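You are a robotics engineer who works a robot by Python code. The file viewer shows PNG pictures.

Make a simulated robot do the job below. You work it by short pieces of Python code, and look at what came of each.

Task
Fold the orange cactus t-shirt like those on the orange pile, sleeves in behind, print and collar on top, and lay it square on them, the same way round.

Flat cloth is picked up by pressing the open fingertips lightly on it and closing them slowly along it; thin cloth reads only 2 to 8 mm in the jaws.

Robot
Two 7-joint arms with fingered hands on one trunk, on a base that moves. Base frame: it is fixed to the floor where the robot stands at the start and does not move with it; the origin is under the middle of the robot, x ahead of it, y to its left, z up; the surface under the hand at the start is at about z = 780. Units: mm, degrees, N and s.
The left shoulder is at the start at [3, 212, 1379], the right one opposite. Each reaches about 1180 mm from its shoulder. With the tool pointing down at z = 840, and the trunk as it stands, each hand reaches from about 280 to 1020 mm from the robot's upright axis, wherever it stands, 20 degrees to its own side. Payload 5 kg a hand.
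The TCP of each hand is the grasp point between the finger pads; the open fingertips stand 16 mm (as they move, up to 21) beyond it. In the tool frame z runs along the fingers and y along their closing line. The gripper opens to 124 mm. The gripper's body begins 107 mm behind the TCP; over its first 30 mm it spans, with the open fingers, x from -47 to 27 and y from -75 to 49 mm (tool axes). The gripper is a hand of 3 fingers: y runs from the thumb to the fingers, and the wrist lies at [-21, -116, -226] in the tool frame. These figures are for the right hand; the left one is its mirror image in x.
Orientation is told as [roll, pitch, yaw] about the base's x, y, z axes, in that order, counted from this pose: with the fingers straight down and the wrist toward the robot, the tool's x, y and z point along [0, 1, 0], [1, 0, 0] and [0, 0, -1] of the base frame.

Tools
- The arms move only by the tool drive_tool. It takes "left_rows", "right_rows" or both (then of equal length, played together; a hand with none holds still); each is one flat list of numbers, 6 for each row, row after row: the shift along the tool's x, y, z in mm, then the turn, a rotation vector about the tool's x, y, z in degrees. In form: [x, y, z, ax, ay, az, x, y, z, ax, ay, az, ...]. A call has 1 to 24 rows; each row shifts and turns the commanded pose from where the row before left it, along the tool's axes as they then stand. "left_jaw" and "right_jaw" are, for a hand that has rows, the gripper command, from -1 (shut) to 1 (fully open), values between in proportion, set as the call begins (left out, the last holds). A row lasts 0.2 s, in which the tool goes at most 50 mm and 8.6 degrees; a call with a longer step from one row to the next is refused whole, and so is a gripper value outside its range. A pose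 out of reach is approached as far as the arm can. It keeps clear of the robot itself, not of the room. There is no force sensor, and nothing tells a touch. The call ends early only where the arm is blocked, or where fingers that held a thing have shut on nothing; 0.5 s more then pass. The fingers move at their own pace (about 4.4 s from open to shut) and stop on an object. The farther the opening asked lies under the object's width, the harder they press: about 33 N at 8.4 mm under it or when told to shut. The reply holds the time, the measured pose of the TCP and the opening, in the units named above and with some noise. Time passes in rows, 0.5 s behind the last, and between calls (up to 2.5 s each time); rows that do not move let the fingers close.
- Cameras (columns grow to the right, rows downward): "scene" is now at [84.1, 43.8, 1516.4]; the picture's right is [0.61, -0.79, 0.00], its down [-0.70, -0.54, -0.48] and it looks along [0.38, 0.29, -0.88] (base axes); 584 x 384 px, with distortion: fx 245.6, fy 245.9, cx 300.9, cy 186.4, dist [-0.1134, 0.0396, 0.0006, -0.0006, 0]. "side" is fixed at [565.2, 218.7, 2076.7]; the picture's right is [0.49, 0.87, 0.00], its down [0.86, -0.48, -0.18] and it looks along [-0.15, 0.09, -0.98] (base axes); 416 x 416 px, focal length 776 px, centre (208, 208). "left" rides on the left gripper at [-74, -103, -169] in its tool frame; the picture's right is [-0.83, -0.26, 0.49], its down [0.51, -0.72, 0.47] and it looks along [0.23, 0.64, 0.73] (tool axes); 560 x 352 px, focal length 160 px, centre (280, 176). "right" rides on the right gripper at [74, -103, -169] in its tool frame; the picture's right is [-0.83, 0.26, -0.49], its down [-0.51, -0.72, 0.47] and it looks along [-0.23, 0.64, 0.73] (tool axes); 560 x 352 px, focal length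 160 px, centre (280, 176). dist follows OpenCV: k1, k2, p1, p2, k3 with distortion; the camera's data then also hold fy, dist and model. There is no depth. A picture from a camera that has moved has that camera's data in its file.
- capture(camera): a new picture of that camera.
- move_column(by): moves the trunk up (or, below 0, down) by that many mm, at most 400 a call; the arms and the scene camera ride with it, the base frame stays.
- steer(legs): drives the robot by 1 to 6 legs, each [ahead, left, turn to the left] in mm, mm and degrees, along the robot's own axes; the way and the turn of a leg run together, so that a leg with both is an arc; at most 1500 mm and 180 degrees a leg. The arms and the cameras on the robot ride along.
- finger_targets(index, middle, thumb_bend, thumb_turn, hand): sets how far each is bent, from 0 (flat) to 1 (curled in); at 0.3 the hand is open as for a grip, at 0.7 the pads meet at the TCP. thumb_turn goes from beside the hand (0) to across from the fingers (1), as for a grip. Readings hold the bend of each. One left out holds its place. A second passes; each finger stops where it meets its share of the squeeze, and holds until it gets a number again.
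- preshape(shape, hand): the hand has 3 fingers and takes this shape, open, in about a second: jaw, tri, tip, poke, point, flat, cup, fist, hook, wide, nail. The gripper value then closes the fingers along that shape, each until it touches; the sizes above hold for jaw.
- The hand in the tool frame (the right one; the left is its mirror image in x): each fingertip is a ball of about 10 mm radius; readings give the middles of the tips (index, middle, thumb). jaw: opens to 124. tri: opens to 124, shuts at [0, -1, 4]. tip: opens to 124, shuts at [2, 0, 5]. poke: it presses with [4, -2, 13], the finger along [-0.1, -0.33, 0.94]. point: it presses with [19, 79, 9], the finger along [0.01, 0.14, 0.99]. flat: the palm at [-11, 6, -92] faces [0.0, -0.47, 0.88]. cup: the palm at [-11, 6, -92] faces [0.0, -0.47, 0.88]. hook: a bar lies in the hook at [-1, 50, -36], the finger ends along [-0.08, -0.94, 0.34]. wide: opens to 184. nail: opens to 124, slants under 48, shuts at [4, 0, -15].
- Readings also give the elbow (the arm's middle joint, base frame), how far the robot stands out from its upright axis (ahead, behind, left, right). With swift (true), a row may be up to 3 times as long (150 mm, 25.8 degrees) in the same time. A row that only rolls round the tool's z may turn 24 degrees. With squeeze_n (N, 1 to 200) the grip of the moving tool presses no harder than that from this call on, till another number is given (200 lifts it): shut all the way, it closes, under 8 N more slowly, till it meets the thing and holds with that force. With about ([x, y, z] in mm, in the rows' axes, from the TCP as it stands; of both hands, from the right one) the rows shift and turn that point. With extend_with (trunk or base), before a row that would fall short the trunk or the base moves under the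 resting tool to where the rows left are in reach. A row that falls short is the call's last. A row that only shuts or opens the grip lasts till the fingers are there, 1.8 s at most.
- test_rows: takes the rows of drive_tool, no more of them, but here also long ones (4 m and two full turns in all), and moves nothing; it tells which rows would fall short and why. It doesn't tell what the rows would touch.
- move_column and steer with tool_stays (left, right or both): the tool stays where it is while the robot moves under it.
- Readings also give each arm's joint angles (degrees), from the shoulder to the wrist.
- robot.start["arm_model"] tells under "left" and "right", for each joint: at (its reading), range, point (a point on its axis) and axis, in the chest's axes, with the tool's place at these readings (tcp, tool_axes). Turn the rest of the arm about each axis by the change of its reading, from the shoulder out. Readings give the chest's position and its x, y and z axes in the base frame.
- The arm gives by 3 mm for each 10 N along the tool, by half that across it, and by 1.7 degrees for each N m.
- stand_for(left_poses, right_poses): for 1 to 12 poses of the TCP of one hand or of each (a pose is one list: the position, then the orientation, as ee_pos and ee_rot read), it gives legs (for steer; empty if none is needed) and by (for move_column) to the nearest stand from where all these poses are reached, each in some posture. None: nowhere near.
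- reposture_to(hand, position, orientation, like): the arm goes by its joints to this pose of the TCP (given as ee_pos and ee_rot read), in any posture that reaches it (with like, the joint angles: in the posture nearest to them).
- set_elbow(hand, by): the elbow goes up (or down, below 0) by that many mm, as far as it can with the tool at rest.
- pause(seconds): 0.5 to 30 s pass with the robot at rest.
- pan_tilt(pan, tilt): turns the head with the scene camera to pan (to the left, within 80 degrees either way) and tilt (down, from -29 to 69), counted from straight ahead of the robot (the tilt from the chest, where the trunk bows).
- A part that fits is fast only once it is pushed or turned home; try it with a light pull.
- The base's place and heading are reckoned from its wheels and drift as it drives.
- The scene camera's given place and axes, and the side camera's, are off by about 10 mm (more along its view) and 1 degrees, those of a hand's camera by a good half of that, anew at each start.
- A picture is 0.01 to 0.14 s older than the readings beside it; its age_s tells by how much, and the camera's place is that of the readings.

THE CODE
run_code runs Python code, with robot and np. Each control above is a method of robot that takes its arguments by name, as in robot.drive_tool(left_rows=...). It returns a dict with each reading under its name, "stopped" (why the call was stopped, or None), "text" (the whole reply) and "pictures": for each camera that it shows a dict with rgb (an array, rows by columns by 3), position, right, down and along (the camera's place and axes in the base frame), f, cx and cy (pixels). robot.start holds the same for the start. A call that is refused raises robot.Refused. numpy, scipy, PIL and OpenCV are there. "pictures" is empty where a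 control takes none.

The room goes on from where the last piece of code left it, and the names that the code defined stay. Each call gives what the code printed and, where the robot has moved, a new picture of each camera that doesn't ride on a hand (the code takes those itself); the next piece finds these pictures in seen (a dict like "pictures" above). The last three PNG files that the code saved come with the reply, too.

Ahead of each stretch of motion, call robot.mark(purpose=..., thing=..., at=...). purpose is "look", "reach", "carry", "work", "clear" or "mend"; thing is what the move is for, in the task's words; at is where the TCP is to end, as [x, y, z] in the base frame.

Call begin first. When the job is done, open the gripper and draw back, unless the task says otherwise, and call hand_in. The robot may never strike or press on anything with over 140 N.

Request:
begin()

```text
The code runs in /workdir/runs/start0.
time_s: 0.0
left_ee_pos: [417.6, 555.7, 1009.9]
left_ee_rot: [0.2, -0.1, 0.0]
left_grip_width: 123.6
left_shape: jaw
left_bend: [0.3, 0.3, 0.3, 0.97]
left_fingertips: [[-9.4, 70.4, 3.9], [16.3, 70.8, 4.2], [-0.2, -72.2, 2.0]]
left_joint angles: [-4.3, 30.5, 40.3, 124.5, 47.6, -92.2, -9.9]
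left_elbow: [-47.1, 475.0, 980.9]
right_ee_pos: [691.1, 51.0, 991.6]
right_ee_rot: [-0.1, 0.1, -0.5]
right_grip_width: 123.6
right_shape: jaw
right_bend: [0.3, 0.3, 0.3, 0.97]
right_fingertips: [[8.9, 70.9, 4.4], [-16.4, 71.7, 4.6], [-0.2, -71.8, 2.0]]
right_joint angles: [52.2, 16.5, -53.1, 100.8, 16.5, -92.8, 54.1]
right_elbow: [351.1, -320.0, 1066.8]
trunk travel left (down, up): [-563.0, 0.0]
robot x, y, heading: [-1.0, -0.9, -0.0]
stands out: [780.0, 260.0, 640.0, 400.0]
chest position: [-16.8, 0.1, 1381.3]
chest axes: [[0.9931, 0.0, -0.1172], [0.0, 1.0, 0.0], [0.1172, 0.0, 0.9931]]
head pan, tilt: [37.5, 61.6]
at 0 s; pictures: scene, side
```

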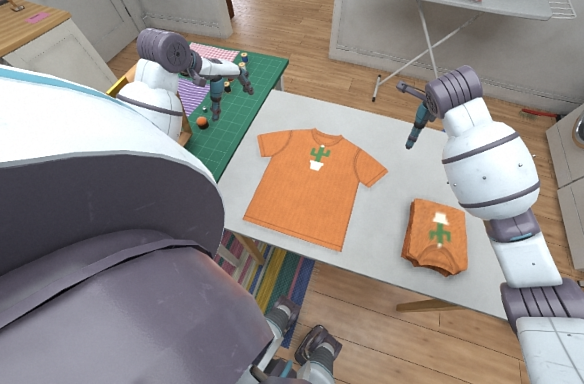

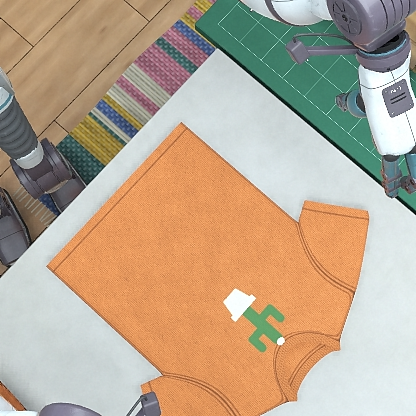

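```python
import numpy as np, cv2, pickle
from PIL import Image
print(robot.start.keys())
print({k:(v if k!='pictures' else None) for k,v in robot.start.items() if k not in('text',)})
for c,p in robot.start['pictures'].items():
    print(c,{k:v for k,v in p.items() if k!='rgb'})
P=robot.start['pictures']
Image.fromarray(P['scene']['rgb']).resize((584*3,384*3),Image.LANCZOS).save('a.png')
Image.fromarray(P['side']['rgb']).resize((416*3,416*3),Image.LANCZOS).save('b.png')
```

```text
dict_keys(['stopped', 'text', 'time_s', 'left_ee_pos', 'left_ee_rot', 'left_grip_width', 'left_shape', 'left_bend', 'left_fingertips', 'left_joint angles', 'left_elbow', 'right_ee_pos', 'right_ee_rot', 'right_grip_width', 'right_shape', 'right_bend', 'right_fingertips', 'right_joint angles', 'right_elbow', 'trunk travel left (down, up)', 'robot x, y, heading', 'stands out', 'chest position', 'chest axes', 'head pan, tilt', 'pictures', 'arm_model'])
{'stopped': None, 'time_s': 0.0, 'left_ee_pos': [417.6, 555.7, 1009.9], 'left_ee_rot': [0.2, -0.1, 0.0], 'left_grip_width': 123.6, 'left_shape': 'jaw', 'left_bend': [0.3, 0.3, 0.3, 0.97], 'left_fingertips': [[-9.4, 70.4, 3.9], [16.3, 70.8, 4.2], [-0.2, -72.2, 2.0]], 'left_joint angles': [-4.3, 30.5, 40.3, 124.5, 47.6, -92.2, -9.9], 'left_elbow': [-47.1, 475.0, 980.9], 'right_ee_pos': [691.1, 51.0, 991.6], 'right_ee_rot': [-0.1, 0.1, -0.5], 'right_grip_width': 123.6, 'right_shape': 'jaw', 'right_bend': [0.3, 0.3, 0.3, 0.97], 'right_fingertips': [[8.9, 70.9, 4.4], [-16.4, 71.7, 4.6], [-0.2, -71.8, 2.0]], 'right_joint angles': [52.2, 16.5, -53.1, 100.8, 16.5, -92.8, 54.1], 'right_elbow': [351.1, -320.0, 1066.8], 'trunk travel left (down, up)': [-563.0, 0.0], 'robot x, y, heading': [-1.0, -0.9, -0.0], 'stands out': [780.0, 260.0, 640.0, 400.0], 'chest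 position': [-16.8, 0.1, 1381.3], 'chest axes': [[0.9931, 0.0, -0.1172], [0.0, 1.0, 0.0], [0.1172, 0.0, 0.9931]], 'head pan, tilt': [37.5, 61.6], 'pictures': None, 'arm_model': {'left': {'at': [-4.29, 30.53, 40.27, 124.54, 47.64, -92.24, -9.92], 'range': [[-66.0, 170.0], [-23.0, 147.0], [-147.0, 147.0], [2.0, 144.0], [-164.0, 164.0], [-115.0, 115.0], [-172.0, 172.0]], 'point': [[20.0, 127.9, 0.0], [20.0, 211.7, 0.0], [10.7, 284.6, -123.3], [17.4, 474.8, -401.2], [128.0, 525.2, -320.8], [333.3, 576.4, -107.7], [371.3, 576.6, -147.4]], 'axis': [[0.0, -1.0, 0.0], [0.9972, 0.0, -0.0748], [0.0644, -0.508, 0.8589], [0.6156, -0.6572, -0.4349], [-0.6835, -0.1706, -0.7098], [0.1249, -0.9853, 0.1165], [-0.6919, -0.0024, 0.722]], 'slides': [False, False, False, False, False, False, False], 'tcp': [474.9, 555.7, -318.0], 'tool_axes': [[-0.0005, 1.0, 0.0028], [0.993, 0.0002, 0.1181], [0.1181, 0.0028, -0.993]]}, 'right': {'at': [52.17, 16.5, -53.05, 100.78, 16.48, -92.82, 54.14], 'range': [[-66.0, 170.0], [-23.0, 147.0], [-147.0, 147.0], [2.0, 144.0], [-164.0, 164.0], [-115.0, 115.0], [-172.0, 172.0]], 'point': [[20.0, -128.0, 0.0], [20.0, -211.7, 0.0], [128.7, -252.5, -84.4], [402.0, -320.1, -269.3], [488.4, -211.1, -225.7], [607.5, 30.9, -93.7], [645.5, 30.6, -133.4]], 'axis': [[0.0, -1.0, 0.0], [-0.6133, 0.0, -0.7898], [0.7573, -0.284, -0.5881], [0.3553, -0.5763, 0.7359], [0.3966, 0.8059, 0.4396], [0.5808, -0.5911, 0.5596], [0.6905, -0.0063, -0.7233]], 'slides': [False, False, False, False, False, False, False], 'tcp': [748.9, 51.0, -304.2], 'tool_axes': [[0.0092, 1.0, 0.0], [0.9932, -0.0091, 0.1162], [0.1162, -0.001, -0.9932]]}}}
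scene {'position': array([  84.1,   43.8, 1516.4]), 'right': array([ 0.6087, -0.7934,  0.    ]), 'down': array([-0.6979, -0.5354, -0.4757]), 'along': array([ 0.3774,  0.2896, -0.8796]), 'f': 245.6, 'cx': 300.9, 'cy': 186.4, 'fy': 245.9, 'dist': array([-0.1134,  0.0396,  0.0006, -0.0006,  0.    ]), 'model': 'radial', 'age_s': 0.084}
right {'position': array([ 589.4,  125.5, 1161.3]), 'right': array([ 0.2544, -0.8318,  0.4935]), 'down': array([-0.7266, -0.5011, -0.4701]), 'along': array([ 0.6383, -0.2389, -0.7317]), 'f': 159.9, 'cx': 280.0, 'cy': 176.0, 'age_s': 0.089}
left {'position': array([ 314.2,  481.2, 1178.3]), 'right': array([-0.2613, -0.829 , -0.4946]), 'down': array([-0.721 ,  0.5083, -0.471 ]), 'along': array([ 0.6418,  0.2335, -0.7305]), 'f': 159.9, 'cx': 280.0, 'cy': 176.0, 'age_s': 0.085}
side {'position': array([ 565.2,  218.7, 2076.7]), 'right': array([0.49  , 0.8717, 0.    ]), 'down': array([ 0.8579, -0.4823, -0.1771]), 'along': array([-0.1544,  0.0868, -0.9842]), 'f': 776.3, 'cx': 208.0, 'cy': 208.0, 'age_s': 0.106}
at 0 s; pictures: a.png, b.png
```

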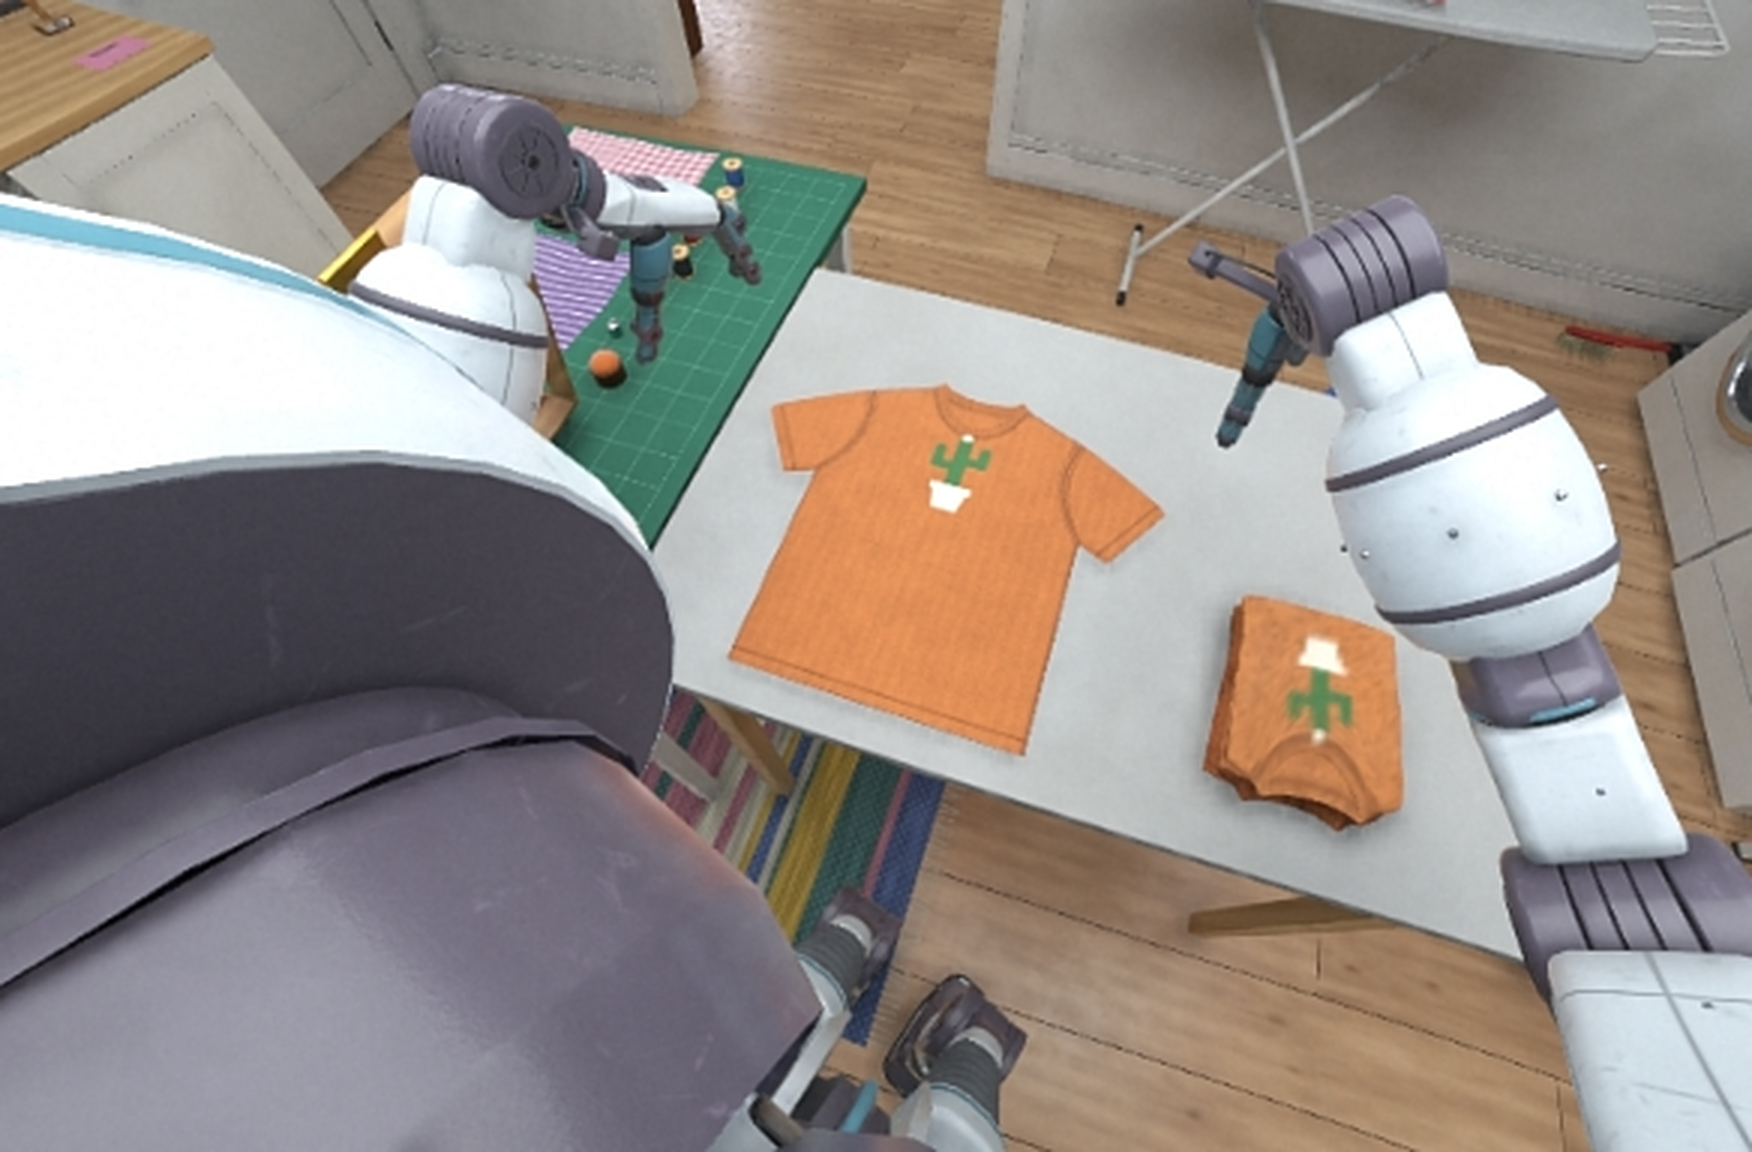

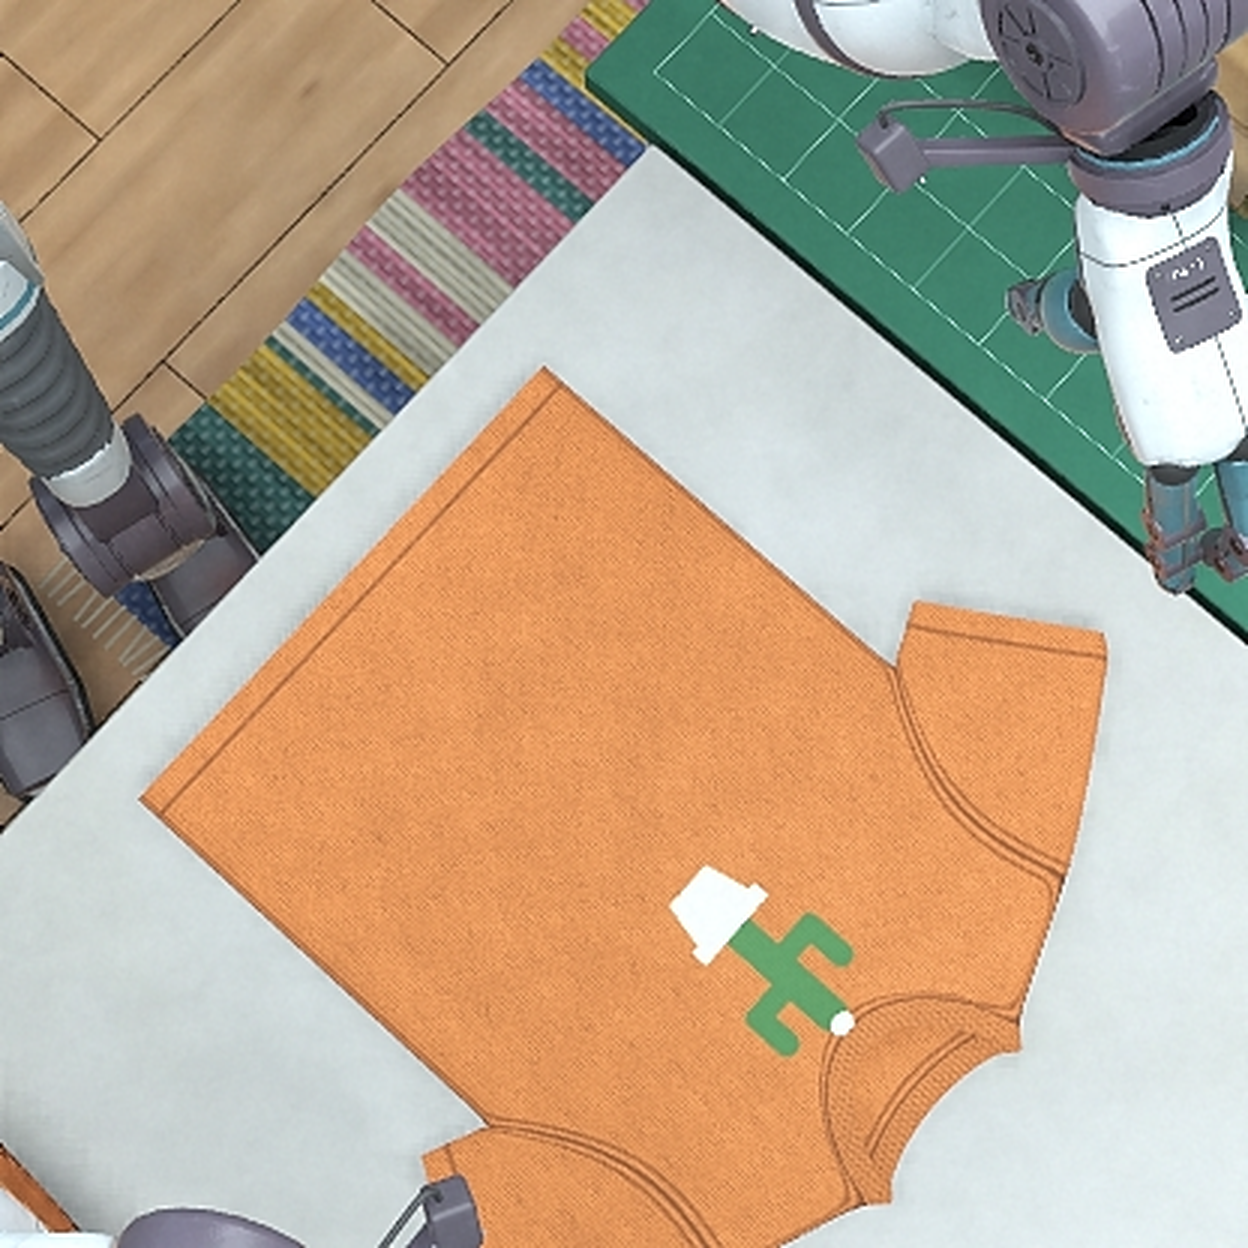

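```python
def proj(cam,X):
    X=np.asarray(X,float); d=X-cam['position']
    x=d@cam['right']; y=d@cam['down']; z=d@cam['along']
    z=np.where(z<1e-3,1e-3,z)
    x=x/z;y=y/z
    if 'dist' in cam:
        k1,k2,p1,p2,k3=cam['dist']; r2=x*x+y*y
        s=1+k1*r2+k2*r2**2+k3*r2**3
        x,y=x*s+2*p1*x*y+p2*(r2+2*x*x), y*s+p1*(r2+2*y*y)+2*p2*x*y
    return np.stack([cam['cx']+cam['f']*x,cam['cy']+cam.get('fy',cam['f'])*y],-1)
def ray(cam,uv):
    x=(uv[0]-cam['cx'])/cam['f']; y=(uv[1]-cam['cy'])/cam.get('fy',cam['f'])
    if 'dist' in cam:
        x,y=cv2.undistortPointsIter(np.array([[[x,y]]],float),np.eye(3),np.array(cam['dist'],float),None,None,(3,50,1e-9))[0,0]
    d=x*cam['right']+y*cam['down']+cam['along']; return d/np.linalg.norm(d)
def hit(cam,uv,z=780):
    d=ray(cam,uv); return cam['position']+d*(z-cam['position'][2])/d[2]
def ortho(cam,z=780,x0=150,x1=1100,y0=-450,y1=750,s=1.0,grid=100):
    xs=np.arange(x1,x0,-1/s); ys=np.arange(y1,y0,-1/s)
    X,Y=np.meshgrid(xs,ys,indexing='ij')
    uv=proj(cam,np.stack([X,Y,np.full_like(X,z)],-1)).astype(np.float32)
    im=cv2.remap(np.ascontiguousarray(cam['rgb']),uv[...,0],uv[...,1],cv2.INTER_CUBIC)
    if grid:
        ov=im.copy()
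        for gx in range(int(np.ceil(x0/grid))*grid,int(x1)+1,grid):
            r=int((x1-gx)*s); cv2.line(ov,(0,r),(im.shape[1],r),(0,0,255),1); cv2.putText(im,str(gx),(2,r-2),0,0.45,(0,0,160),1); cv2.putText(ov,str(gx),(2,r-2),0,0.45,(0,0,160),1)
        for gy in range(int(np.ceil(y0/grid))*grid,int(y1)+1,grid):
            c=int((y1-gy)*s); cv2.line(ov,(c,0),(c,im.shape[0]),(0,0,255),1); cv2.putText(im,str(gy),(c+2,12),0,0.45,(0,0,160),1); cv2.putText(ov,str(gy),(c+2,12),0,0.45,(0,0,160),1)
        im=cv2.addWeighted(im,0.7,ov,0.3,0)
    return im
def save(im,n): Image.fromarray(im).save(n)
save(ortho(P['scene'],s=1.2),'a.png'); save(ortho(P['side'],s=1.2),'b.png')
save(np.vstack([cv2.resize(P[h]['rgb'],None,fx=2,fy=2,interpolation=cv2.INTER_CUBIC) for h in('left','right')]),'c.png')
```

```text
at 0 s; pictures: a.png, b.png, c.png
```

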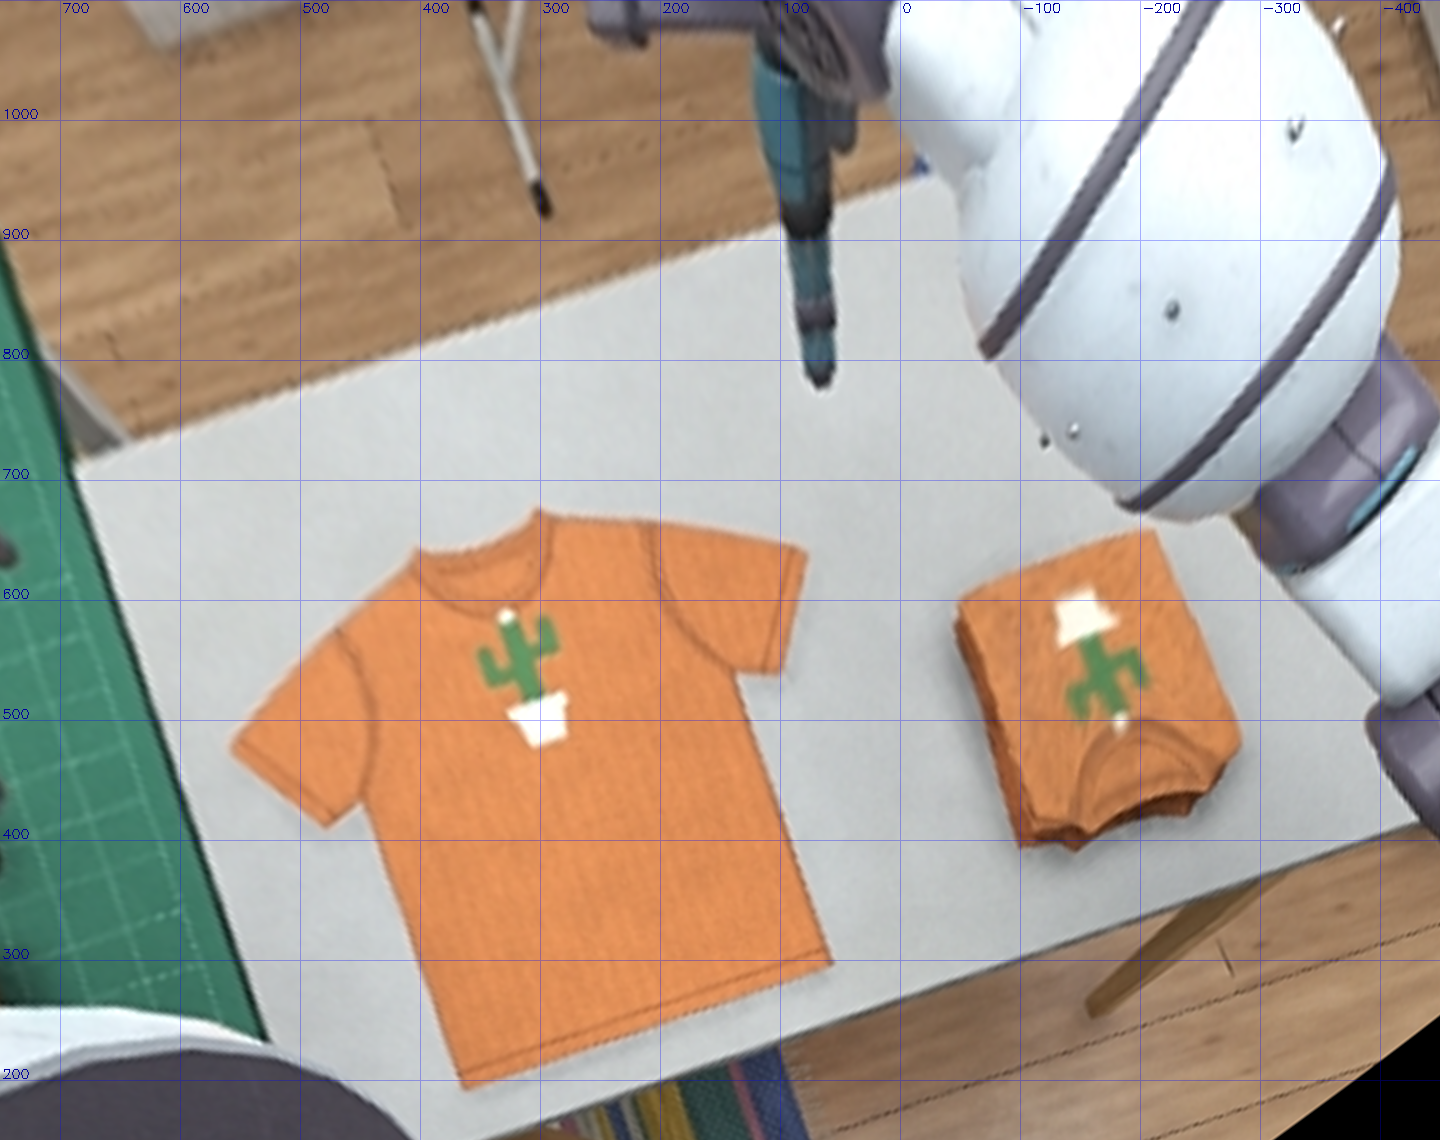

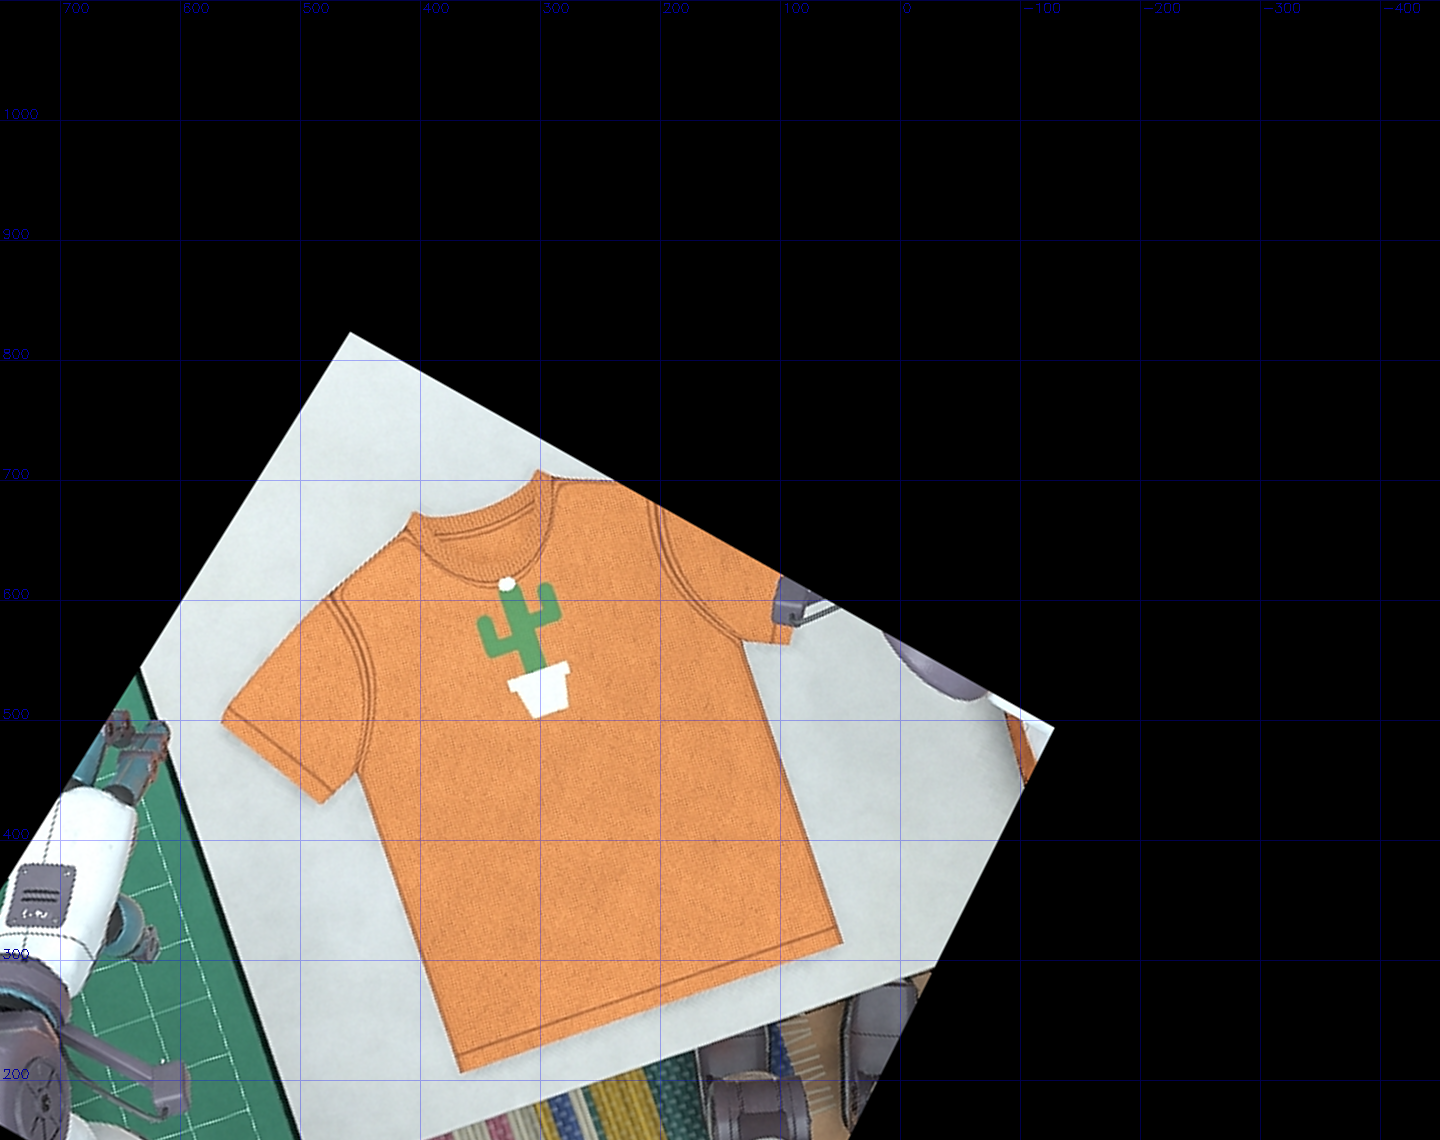

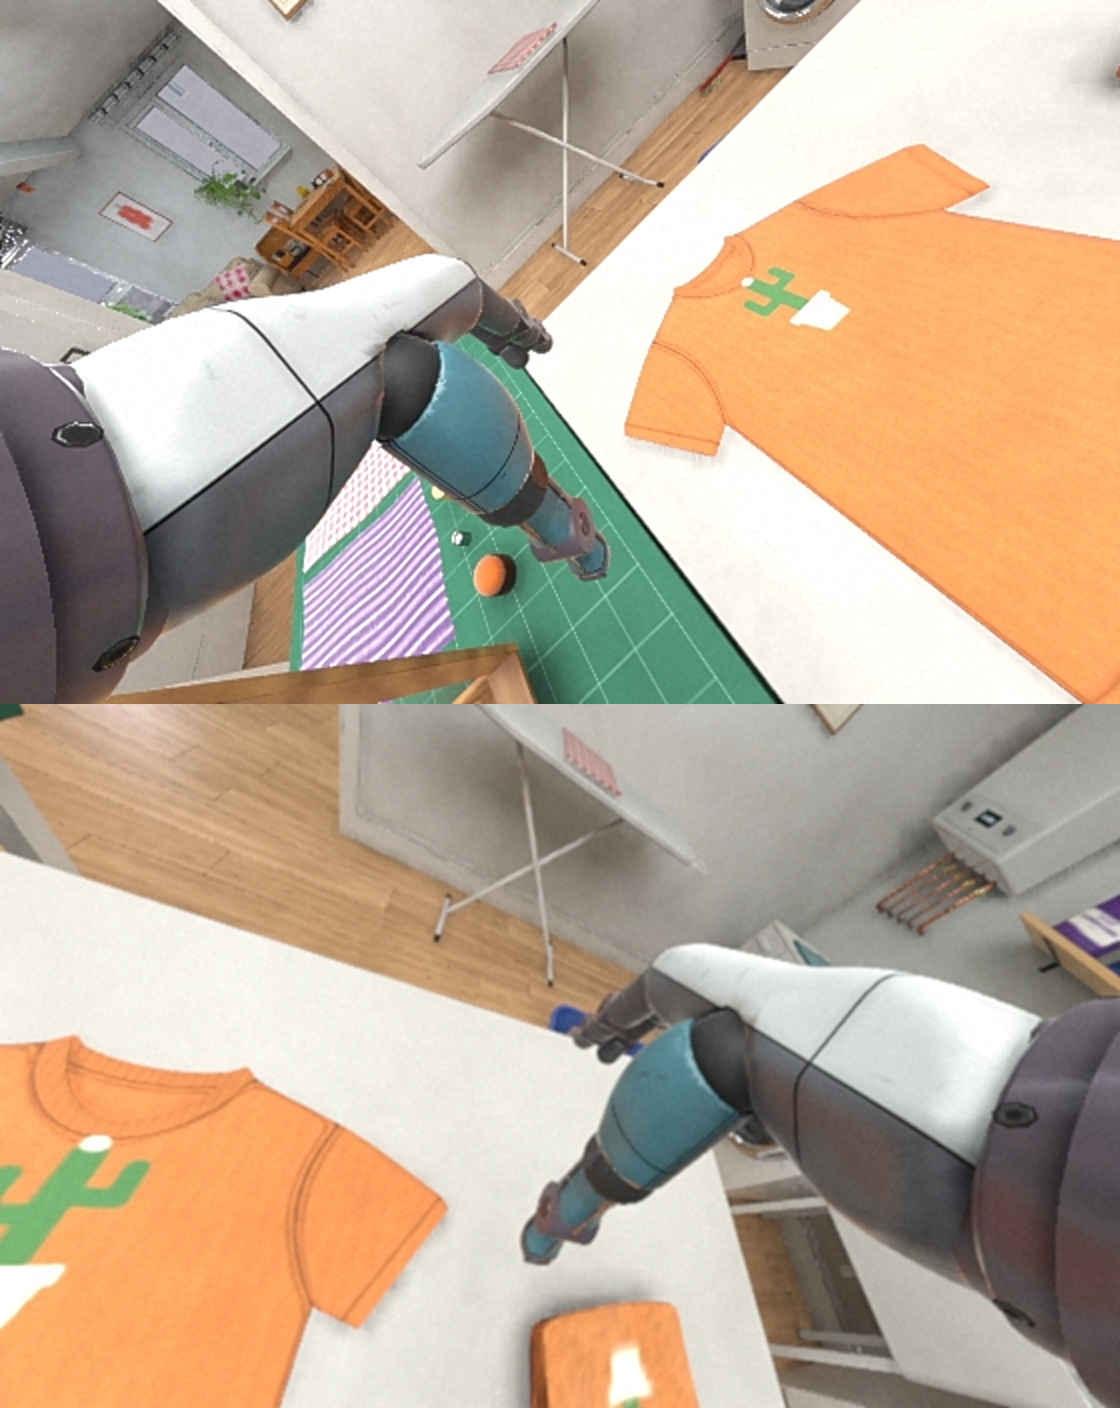

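```python
def cap(c,n=1):
    ims=[]
    for i in range(n):
        r=robot.capture(camera=c); p=r['pictures'][c]; ims.append(p['rgb'].astype(float))
    p=dict(p); p['rgb']=np.clip(np.mean(ims,0)+.5,0,255).astype(np.uint8); return p
C0={c:cap(c,3) for c in('scene','side','left','right')}
def omask(rgb,k=4):
    im=cv2.resize(rgb,None,fx=k,fy=k,interpolation=cv2.INTER_CUBIC).astype(float)
    return im[...,0]-im[...,2]
guess={'scene':dict(hemL=(729,657),hemR=(1024,755),pitL=(813,470),cufLl=(785,470),cufLt=(772,407),colL=(946,383),colR=(1026,405),cufRt=(1165,515),cufRl=(1106,564),pitR=(1079,546),dot=(967,438)),
'side':dict(hemL=(545,365),hemR=(139,798),pitL=(896,667),cufLl=(917,601),cufLt=(1105,633),colL=(1021,1051),colR=(891,1203),cufRl=(422,1156),pitR=(485,1126),dot=(842,1022)),
'left':dict(pitL=(727,424),cufLl=(715,456),cufLt=(625,434),colL=(673,289),colR=(726,237),cufRt=(920,144),cufRl=(990,186),pitR=(945,210),dot=(747,283)),
'right':dict(colL=(76,1035-704),colR=(248,1067-704),cufRt=(447,1208-704),cufRl=(359,1328-704),pitR=(313,1308-704),dot=(95,1143-704))}
sc={'scene':3,'side':3,'left':2,'right':2}
obs={c:{k:(np.array(v)+.5)/sc[c]-.5 for k,v in g.items()} for c,g in guess.items()}
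tiles=[]
for c in obs:
    row=[]
    for k,uv in obs[c].items():
        K=10;W=8
        M=np.array([[K,0,-K*uv[0]+K*W],[0,K,-K*uv[1]+K*W]],float)
        t=cv2.warpAffine(C0[c]['rgb'],M,(2*K*W,2*K*W),flags=cv2.INTER_CUBIC)
        cv2.drawMarker(t,(K*W,K*W),(0,0,255),cv2.MARKER_CROSS,14,1); cv2.putText(t,k,(2,14),0,.5,(0,0,0),1)
        row.append(t)
    while len(row)<11: row.append(np.zeros_like(row[0]))
    tiles.append(np.hstack(row))
save(np.vstack(tiles),'a.png')
for c in obs:
    print(c,{k:hit(C0[c],uv+.5)[:2].round().tolist() for k,uv in obs[c].items()})
im=C0['scene']['rgb'][180:295,385:490]; save(cv2.resize(im,None,fx=9,fy=9,interpolation=cv2.INTER_CUBIC),'b.png')
```

```text
scene {'hemL': [193.0, 360.0], 'hemR': [297.0, 53.0], 'pitL': [431.0, 447.0], 'cufLl': [411.0, 475.0], 'cufLt': [474.0, 555.0], 'colL': [643.0, 400.0], 'colR': [677.0, 297.0], 'cufRt': [638.0, 74.0], 'cufRl': [536.0, 97.0], 'pitR': [538.0, 134.0], 'dot': [586.0, 326.0]}
side {'hemL': [207.0, 368.0], 'hemR': [316.0, 49.0], 'pitL': [459.0, 455.0], 'cufLl': [432.0, 484.0], 'cufLt': [500.0, 568.0], 'colL': [676.0, 406.0], 'colR': [711.0, 303.0], 'cufRl': [564.0, 94.0], 'pitR': [567.0, 131.0], 'dot': [614.0, 329.0]}
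left {'pitL': [438.0, 450.0], 'cufLl': [413.0, 480.0], 'cufLt': [482.0, 563.0], 'colL': [652.0, 403.0], 'colR': [686.0, 296.0], 'cufRt': [645.0, 63.0], 'cufRl': [543.0, 85.0], 'pitR': [544.0, 128.0], 'dot': [593.0, 325.0]}
right {'colL': [668.0, 402.0], 'colR': [702.0, 297.0], 'cufRt': [658.0, 63.0], 'cufRl': [552.0, 87.0], 'pitR': [556.0, 127.0], 'dot': [606.0, 327.0]}
at 0 s; pictures: a.png, b.png
```

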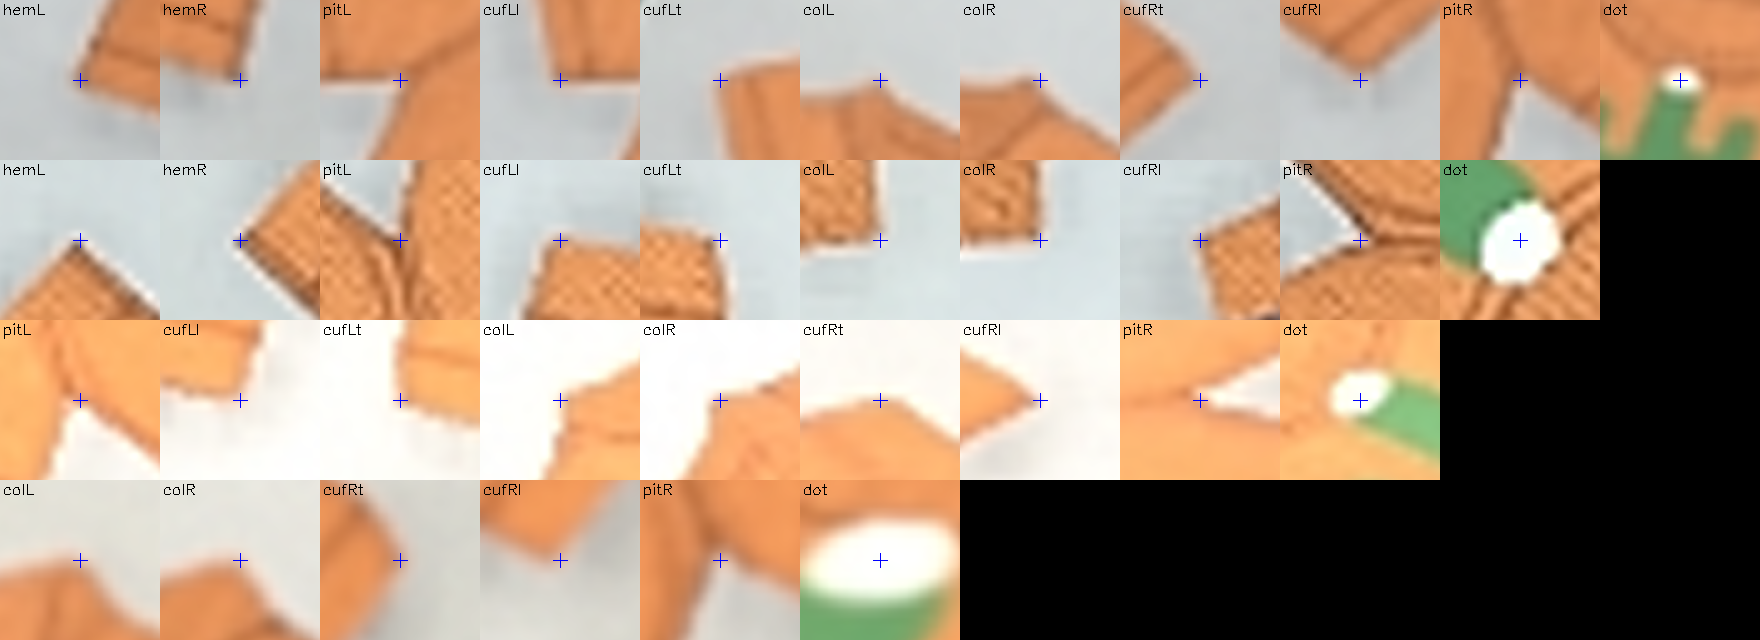

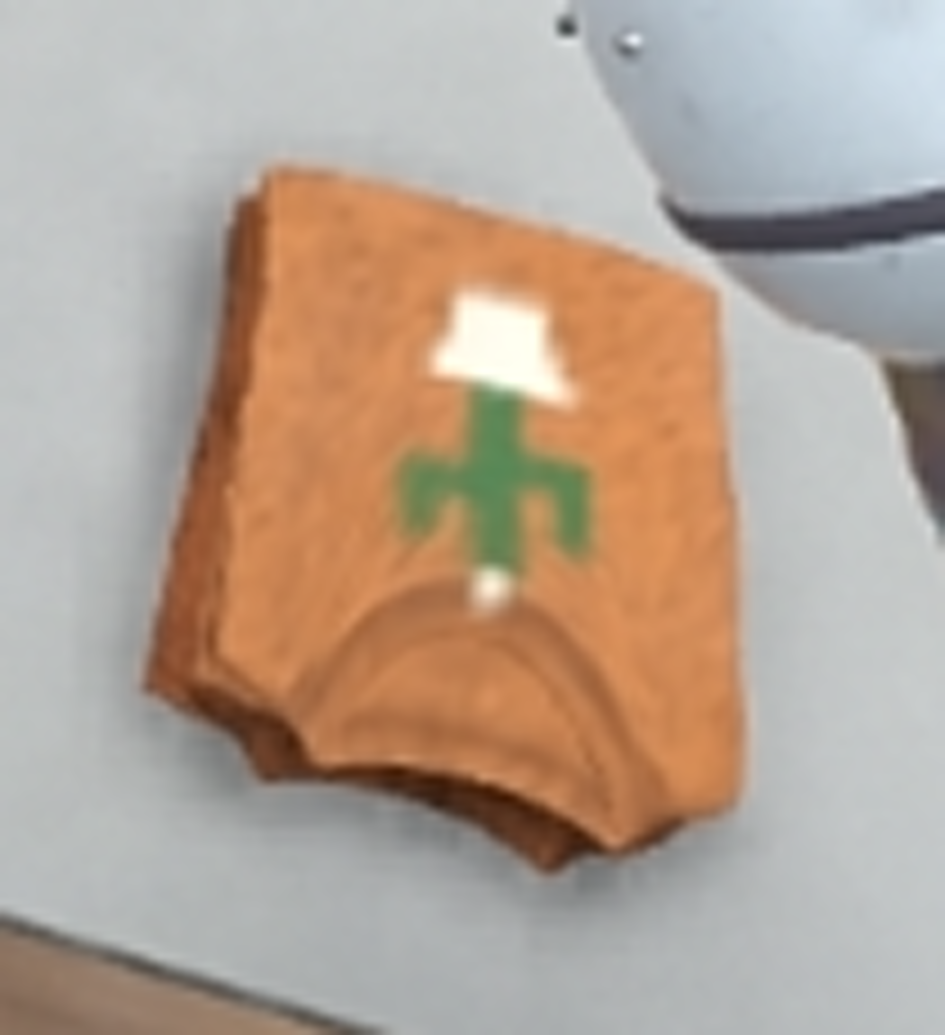

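```python
from scipy.spatial.transform import Rotation as Rot
from scipy.optimize import least_squares
R0=np.array([[0,1,0],[1,0,0],[0,0,-1]],float).T
def Rof(rpy): return Rot.from_euler('xyz',rpy,degrees=True).as_matrix()@R0
def rpyof(R): return Rot.from_matrix(R@R0.T).as_euler('xyz',degrees=True)
def tips(st,h): return np.array(st[h+'_ee_pos'])+np.array(st[h+'_fingertips'])@Rof(st[h+'_ee_rot']).T
def adj(cam,d):
    B=np.array([cam['right'],cam['down'],cam['along']]).T
    c=dict(cam); c['position']=cam['position']+B@d[:3]
    B2=B@Rot.from_rotvec(np.radians(d[3:])).as_matrix()
    c['right'],c['down'],c['along']=B2.T; return c
names=list(guess['scene'].keys()); cams=list(obs)
S=robot.start
def tipshow(CC,st):
    rows=[]
    for c in CC:
        row=[]
        for h in('left','right'):
            for i,t in enumerate(tips(st,h)):
                uv=proj(CC[c],t)-.5;K=6;W=22
                M=np.array([[K,0,-K*uv[0]+K*W],[0,K,-K*uv[1]+K*W]],float)
                im=cv2.warpAffine(CC[c]['rgb'],M,(2*K*W,2*K*W),flags=cv2.INTER_CUBIC)
                rr=10*CC[c]['f']/max(1,(t-CC[c]['position'])@CC[c]['along'])*K
                cv2.circle(im,(K*W,K*W),int(min(rr,999)),(255,255,0),1); cv2.putText(im,f'{c} {h}{i}',(2,14),0,.5,(255,0,0),1)
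                row.append(im)
        rows.append(np.hstack(row))
    return np.vstack(rows)
extra=[]
def res(p):
    r=[]; z=p[-1]; D=p[:24].reshape(4,6); X=p[24:-1].reshape(-1,2)
    for c,d in zip(cams,D):
        cc=adj(C0[c],d); s=1 if c in('scene','side') else .6
        r+=list(d/(s*np.array([6,6,10,.6,.6,.6])))
        for k,uv in obs[c].items():
            r+=list((proj(cc,np.r_[X[names.index(k)],z])-.5-uv)/.5)
        for (c2,Xp,uv,sg) in extra:
            if c2==c: r+=list((proj(cc,Xp)-.5-uv)/sg)
    r.append((z-783)/8)
    return np.array(r)
p0=np.r_[np.zeros(24),np.concatenate([hit(C0['scene'],obs['scene'][k])[:2] for k in names]),782]
sol=least_squares(res,p0); p=sol.x
D=dict(zip(cams,p[:24].reshape(4,6))); print({k:v.round(2) for k,v in D.items()},p[-1],sol.cost)
print(dict(zip(names,p[24:-1].reshape(-1,2).round().tolist())))
cov=np.linalg.inv(sol.jac.T@sol.jac); print(np.sqrt(np.diag(cov))[-5:])
save(tipshow({c:adj(C0[c],D[c]) for c in cams},S),'a.png')
```

```text
{'scene': array([  0.42,  -3.58, -22.75,   0.3 ,   0.38,   0.35]), 'side': array([-1.82, -2.93,  3.39,  0.25, -0.24,  0.41]), 'left': array([-0.47, -3.58,  4.07,  0.31, -0.5 , -0.04]), 'right': array([-3.31,  2.42,  1.6 ,  0.14, -0.26, -0.19])} 779.9462348988171 20.68736058543615
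{'hemL': [197.0, 366.0], 'hemR': [302.0, 47.0], 'pitL': [448.0, 452.0], 'cufLl': [422.0, 482.0], 'cufLt': [490.0, 564.0], 'colL': [664.0, 402.0], 'colR': [698.0, 298.0], 'cufRt': [655.0, 65.0], 'cufRl': [551.0, 90.0], 'pitR': [554.0, 129.0], 'dot': [603.0, 326.0]}
[3.56976146 3.04866799 3.73575015 2.85753013 4.80517721]
at 0 s; pictures: a.png
```

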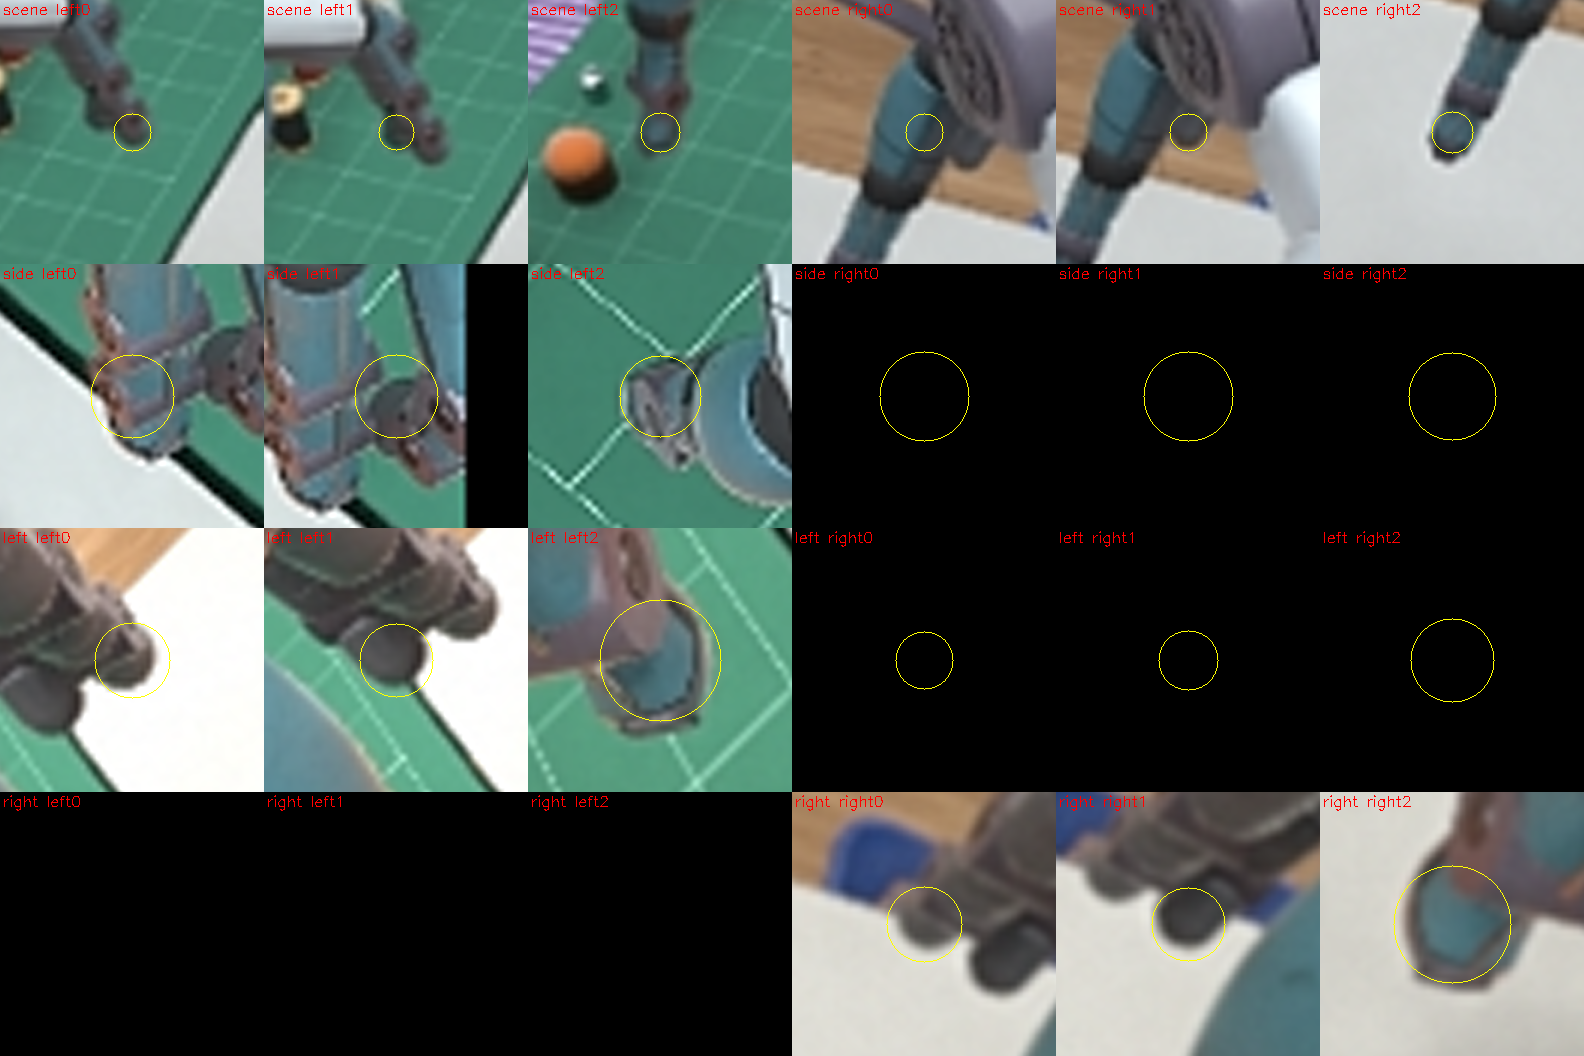

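```python
F=dict(zip(names,p[24:-1].reshape(-1,2)))
O=(F['hemL']+F['hemR'])/2; U=(F['colL']+F['colR'])/2-O; U/=np.linalg.norm(U); V=np.array([-U[1],U[0]])
TH=np.degrees(np.arctan2(U[1],U[0])); print(O,U,TH)
def T(u,v,z): return np.r_[O+u*U+v*V,z]
def Ti(X): X=np.asarray(X,float); return np.r_[(X[:2]-O)@U,(X[:2]-O)@V,X[2:]]
print({k:Ti(v).round().tolist() for k,v in F.items()}, 'robot',Ti([0,0]))
def fix(c,cam): return adj(cam,D[c])
def orthoT(cam,z=780,u0=-120,u1=650,v0=-650,v1=400,s=1.4,grid=50):
    us=np.arange(u1,u0,-1/s); vs=np.arange(v1,v0,-1/s)
    Uu,Vv=np.meshgrid(us,vs,indexing='ij')
    XY=O+Uu[...,None]*U+Vv[...,None]*V
    uv=(proj(cam,np.concatenate([XY,np.full_like(Uu,z)[...,None]],-1))-.5).astype(np.float32)
    im=cv2.remap(np.ascontiguousarray(cam['rgb']),uv[...,0],uv[...,1],cv2.INTER_CUBIC)
    if grid:
        ov=im.copy()
        for g in range(int(np.ceil(u0/grid))*grid,int(u1)+1,grid):
            r=int(round((u1-g)*s)); cv2.line(ov,(0,r),(im.shape[1],r),(0,0,255),1)
        for g in range(int(np.ceil(v0/grid))*grid,int(v1)+1,grid):
            c=int(round((v1-g)*s)); cv2.line(ov,(c,0),(c,im.shape[0]),(0,0,255),1)
        im=cv2.addWeighted(im,0.78,ov,0.22,0)
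        for g in range(int(np.ceil(u0/grid))*grid,int(u1)+1,grid): cv2.putText(im,str(g),(2,int((u1-g)*s)-2),0,0.45,(0,0,200),1)
        for g in range(int(np.ceil(v0/grid))*grid,int(v1)+1,grid): cv2.putText(im,str(g),(int((v1-g)*s)+2,12),0,0.45,(0,0,200),1)
    return im
CA={c:fix(c,C0[c]) for c in C0}
save(orthoT(CA['scene']),'a.png')
save(np.hstack([orthoT(CA[c],z=z,u0=-20,u1=300,v0=-580,v1=-300,s=2) for c,z in(('scene',820),('right',820),('side',800))]),'b.png')
# pile corners: triangulate
def tri(lst):
    A=np.zeros((3,3));b=np.zeros(3)
    for cam,uv in lst:
        d=ray(cam,np.array(uv)+.5); M=np.eye(3)-np.outer(d,d); A+=M; b+=M@cam['position']
    return np.linalg.solve(A,b)
save(cv2.resize(C0['right']['rgb'][280:352,250:360],None,fx=9,fy=9,interpolation=cv2.INTER_CUBIC),'c.png')
```

```text
[249.49882724 206.91523661] [0.94914859 0.31482845] 18.35045774860184
{'hemL': [0.0, 168.0], 'hemR': [-0.0, -168.0], 'pitL': [265.0, 170.0], 'cufLl': [250.0, 206.0], 'cufLt': [341.0, 263.0], 'colL': [455.0, 55.0], 'colR': [455.0, -55.0], 'cufRt': [340.0, -262.0], 'cufRl': [249.0, -206.0], 'pitR': [265.0, -170.0], 'dot': [373.0, 2.0]} robot [-301.95426337 -117.84397637]
at 0 s; pictures: a.png, b.png, c.png
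```

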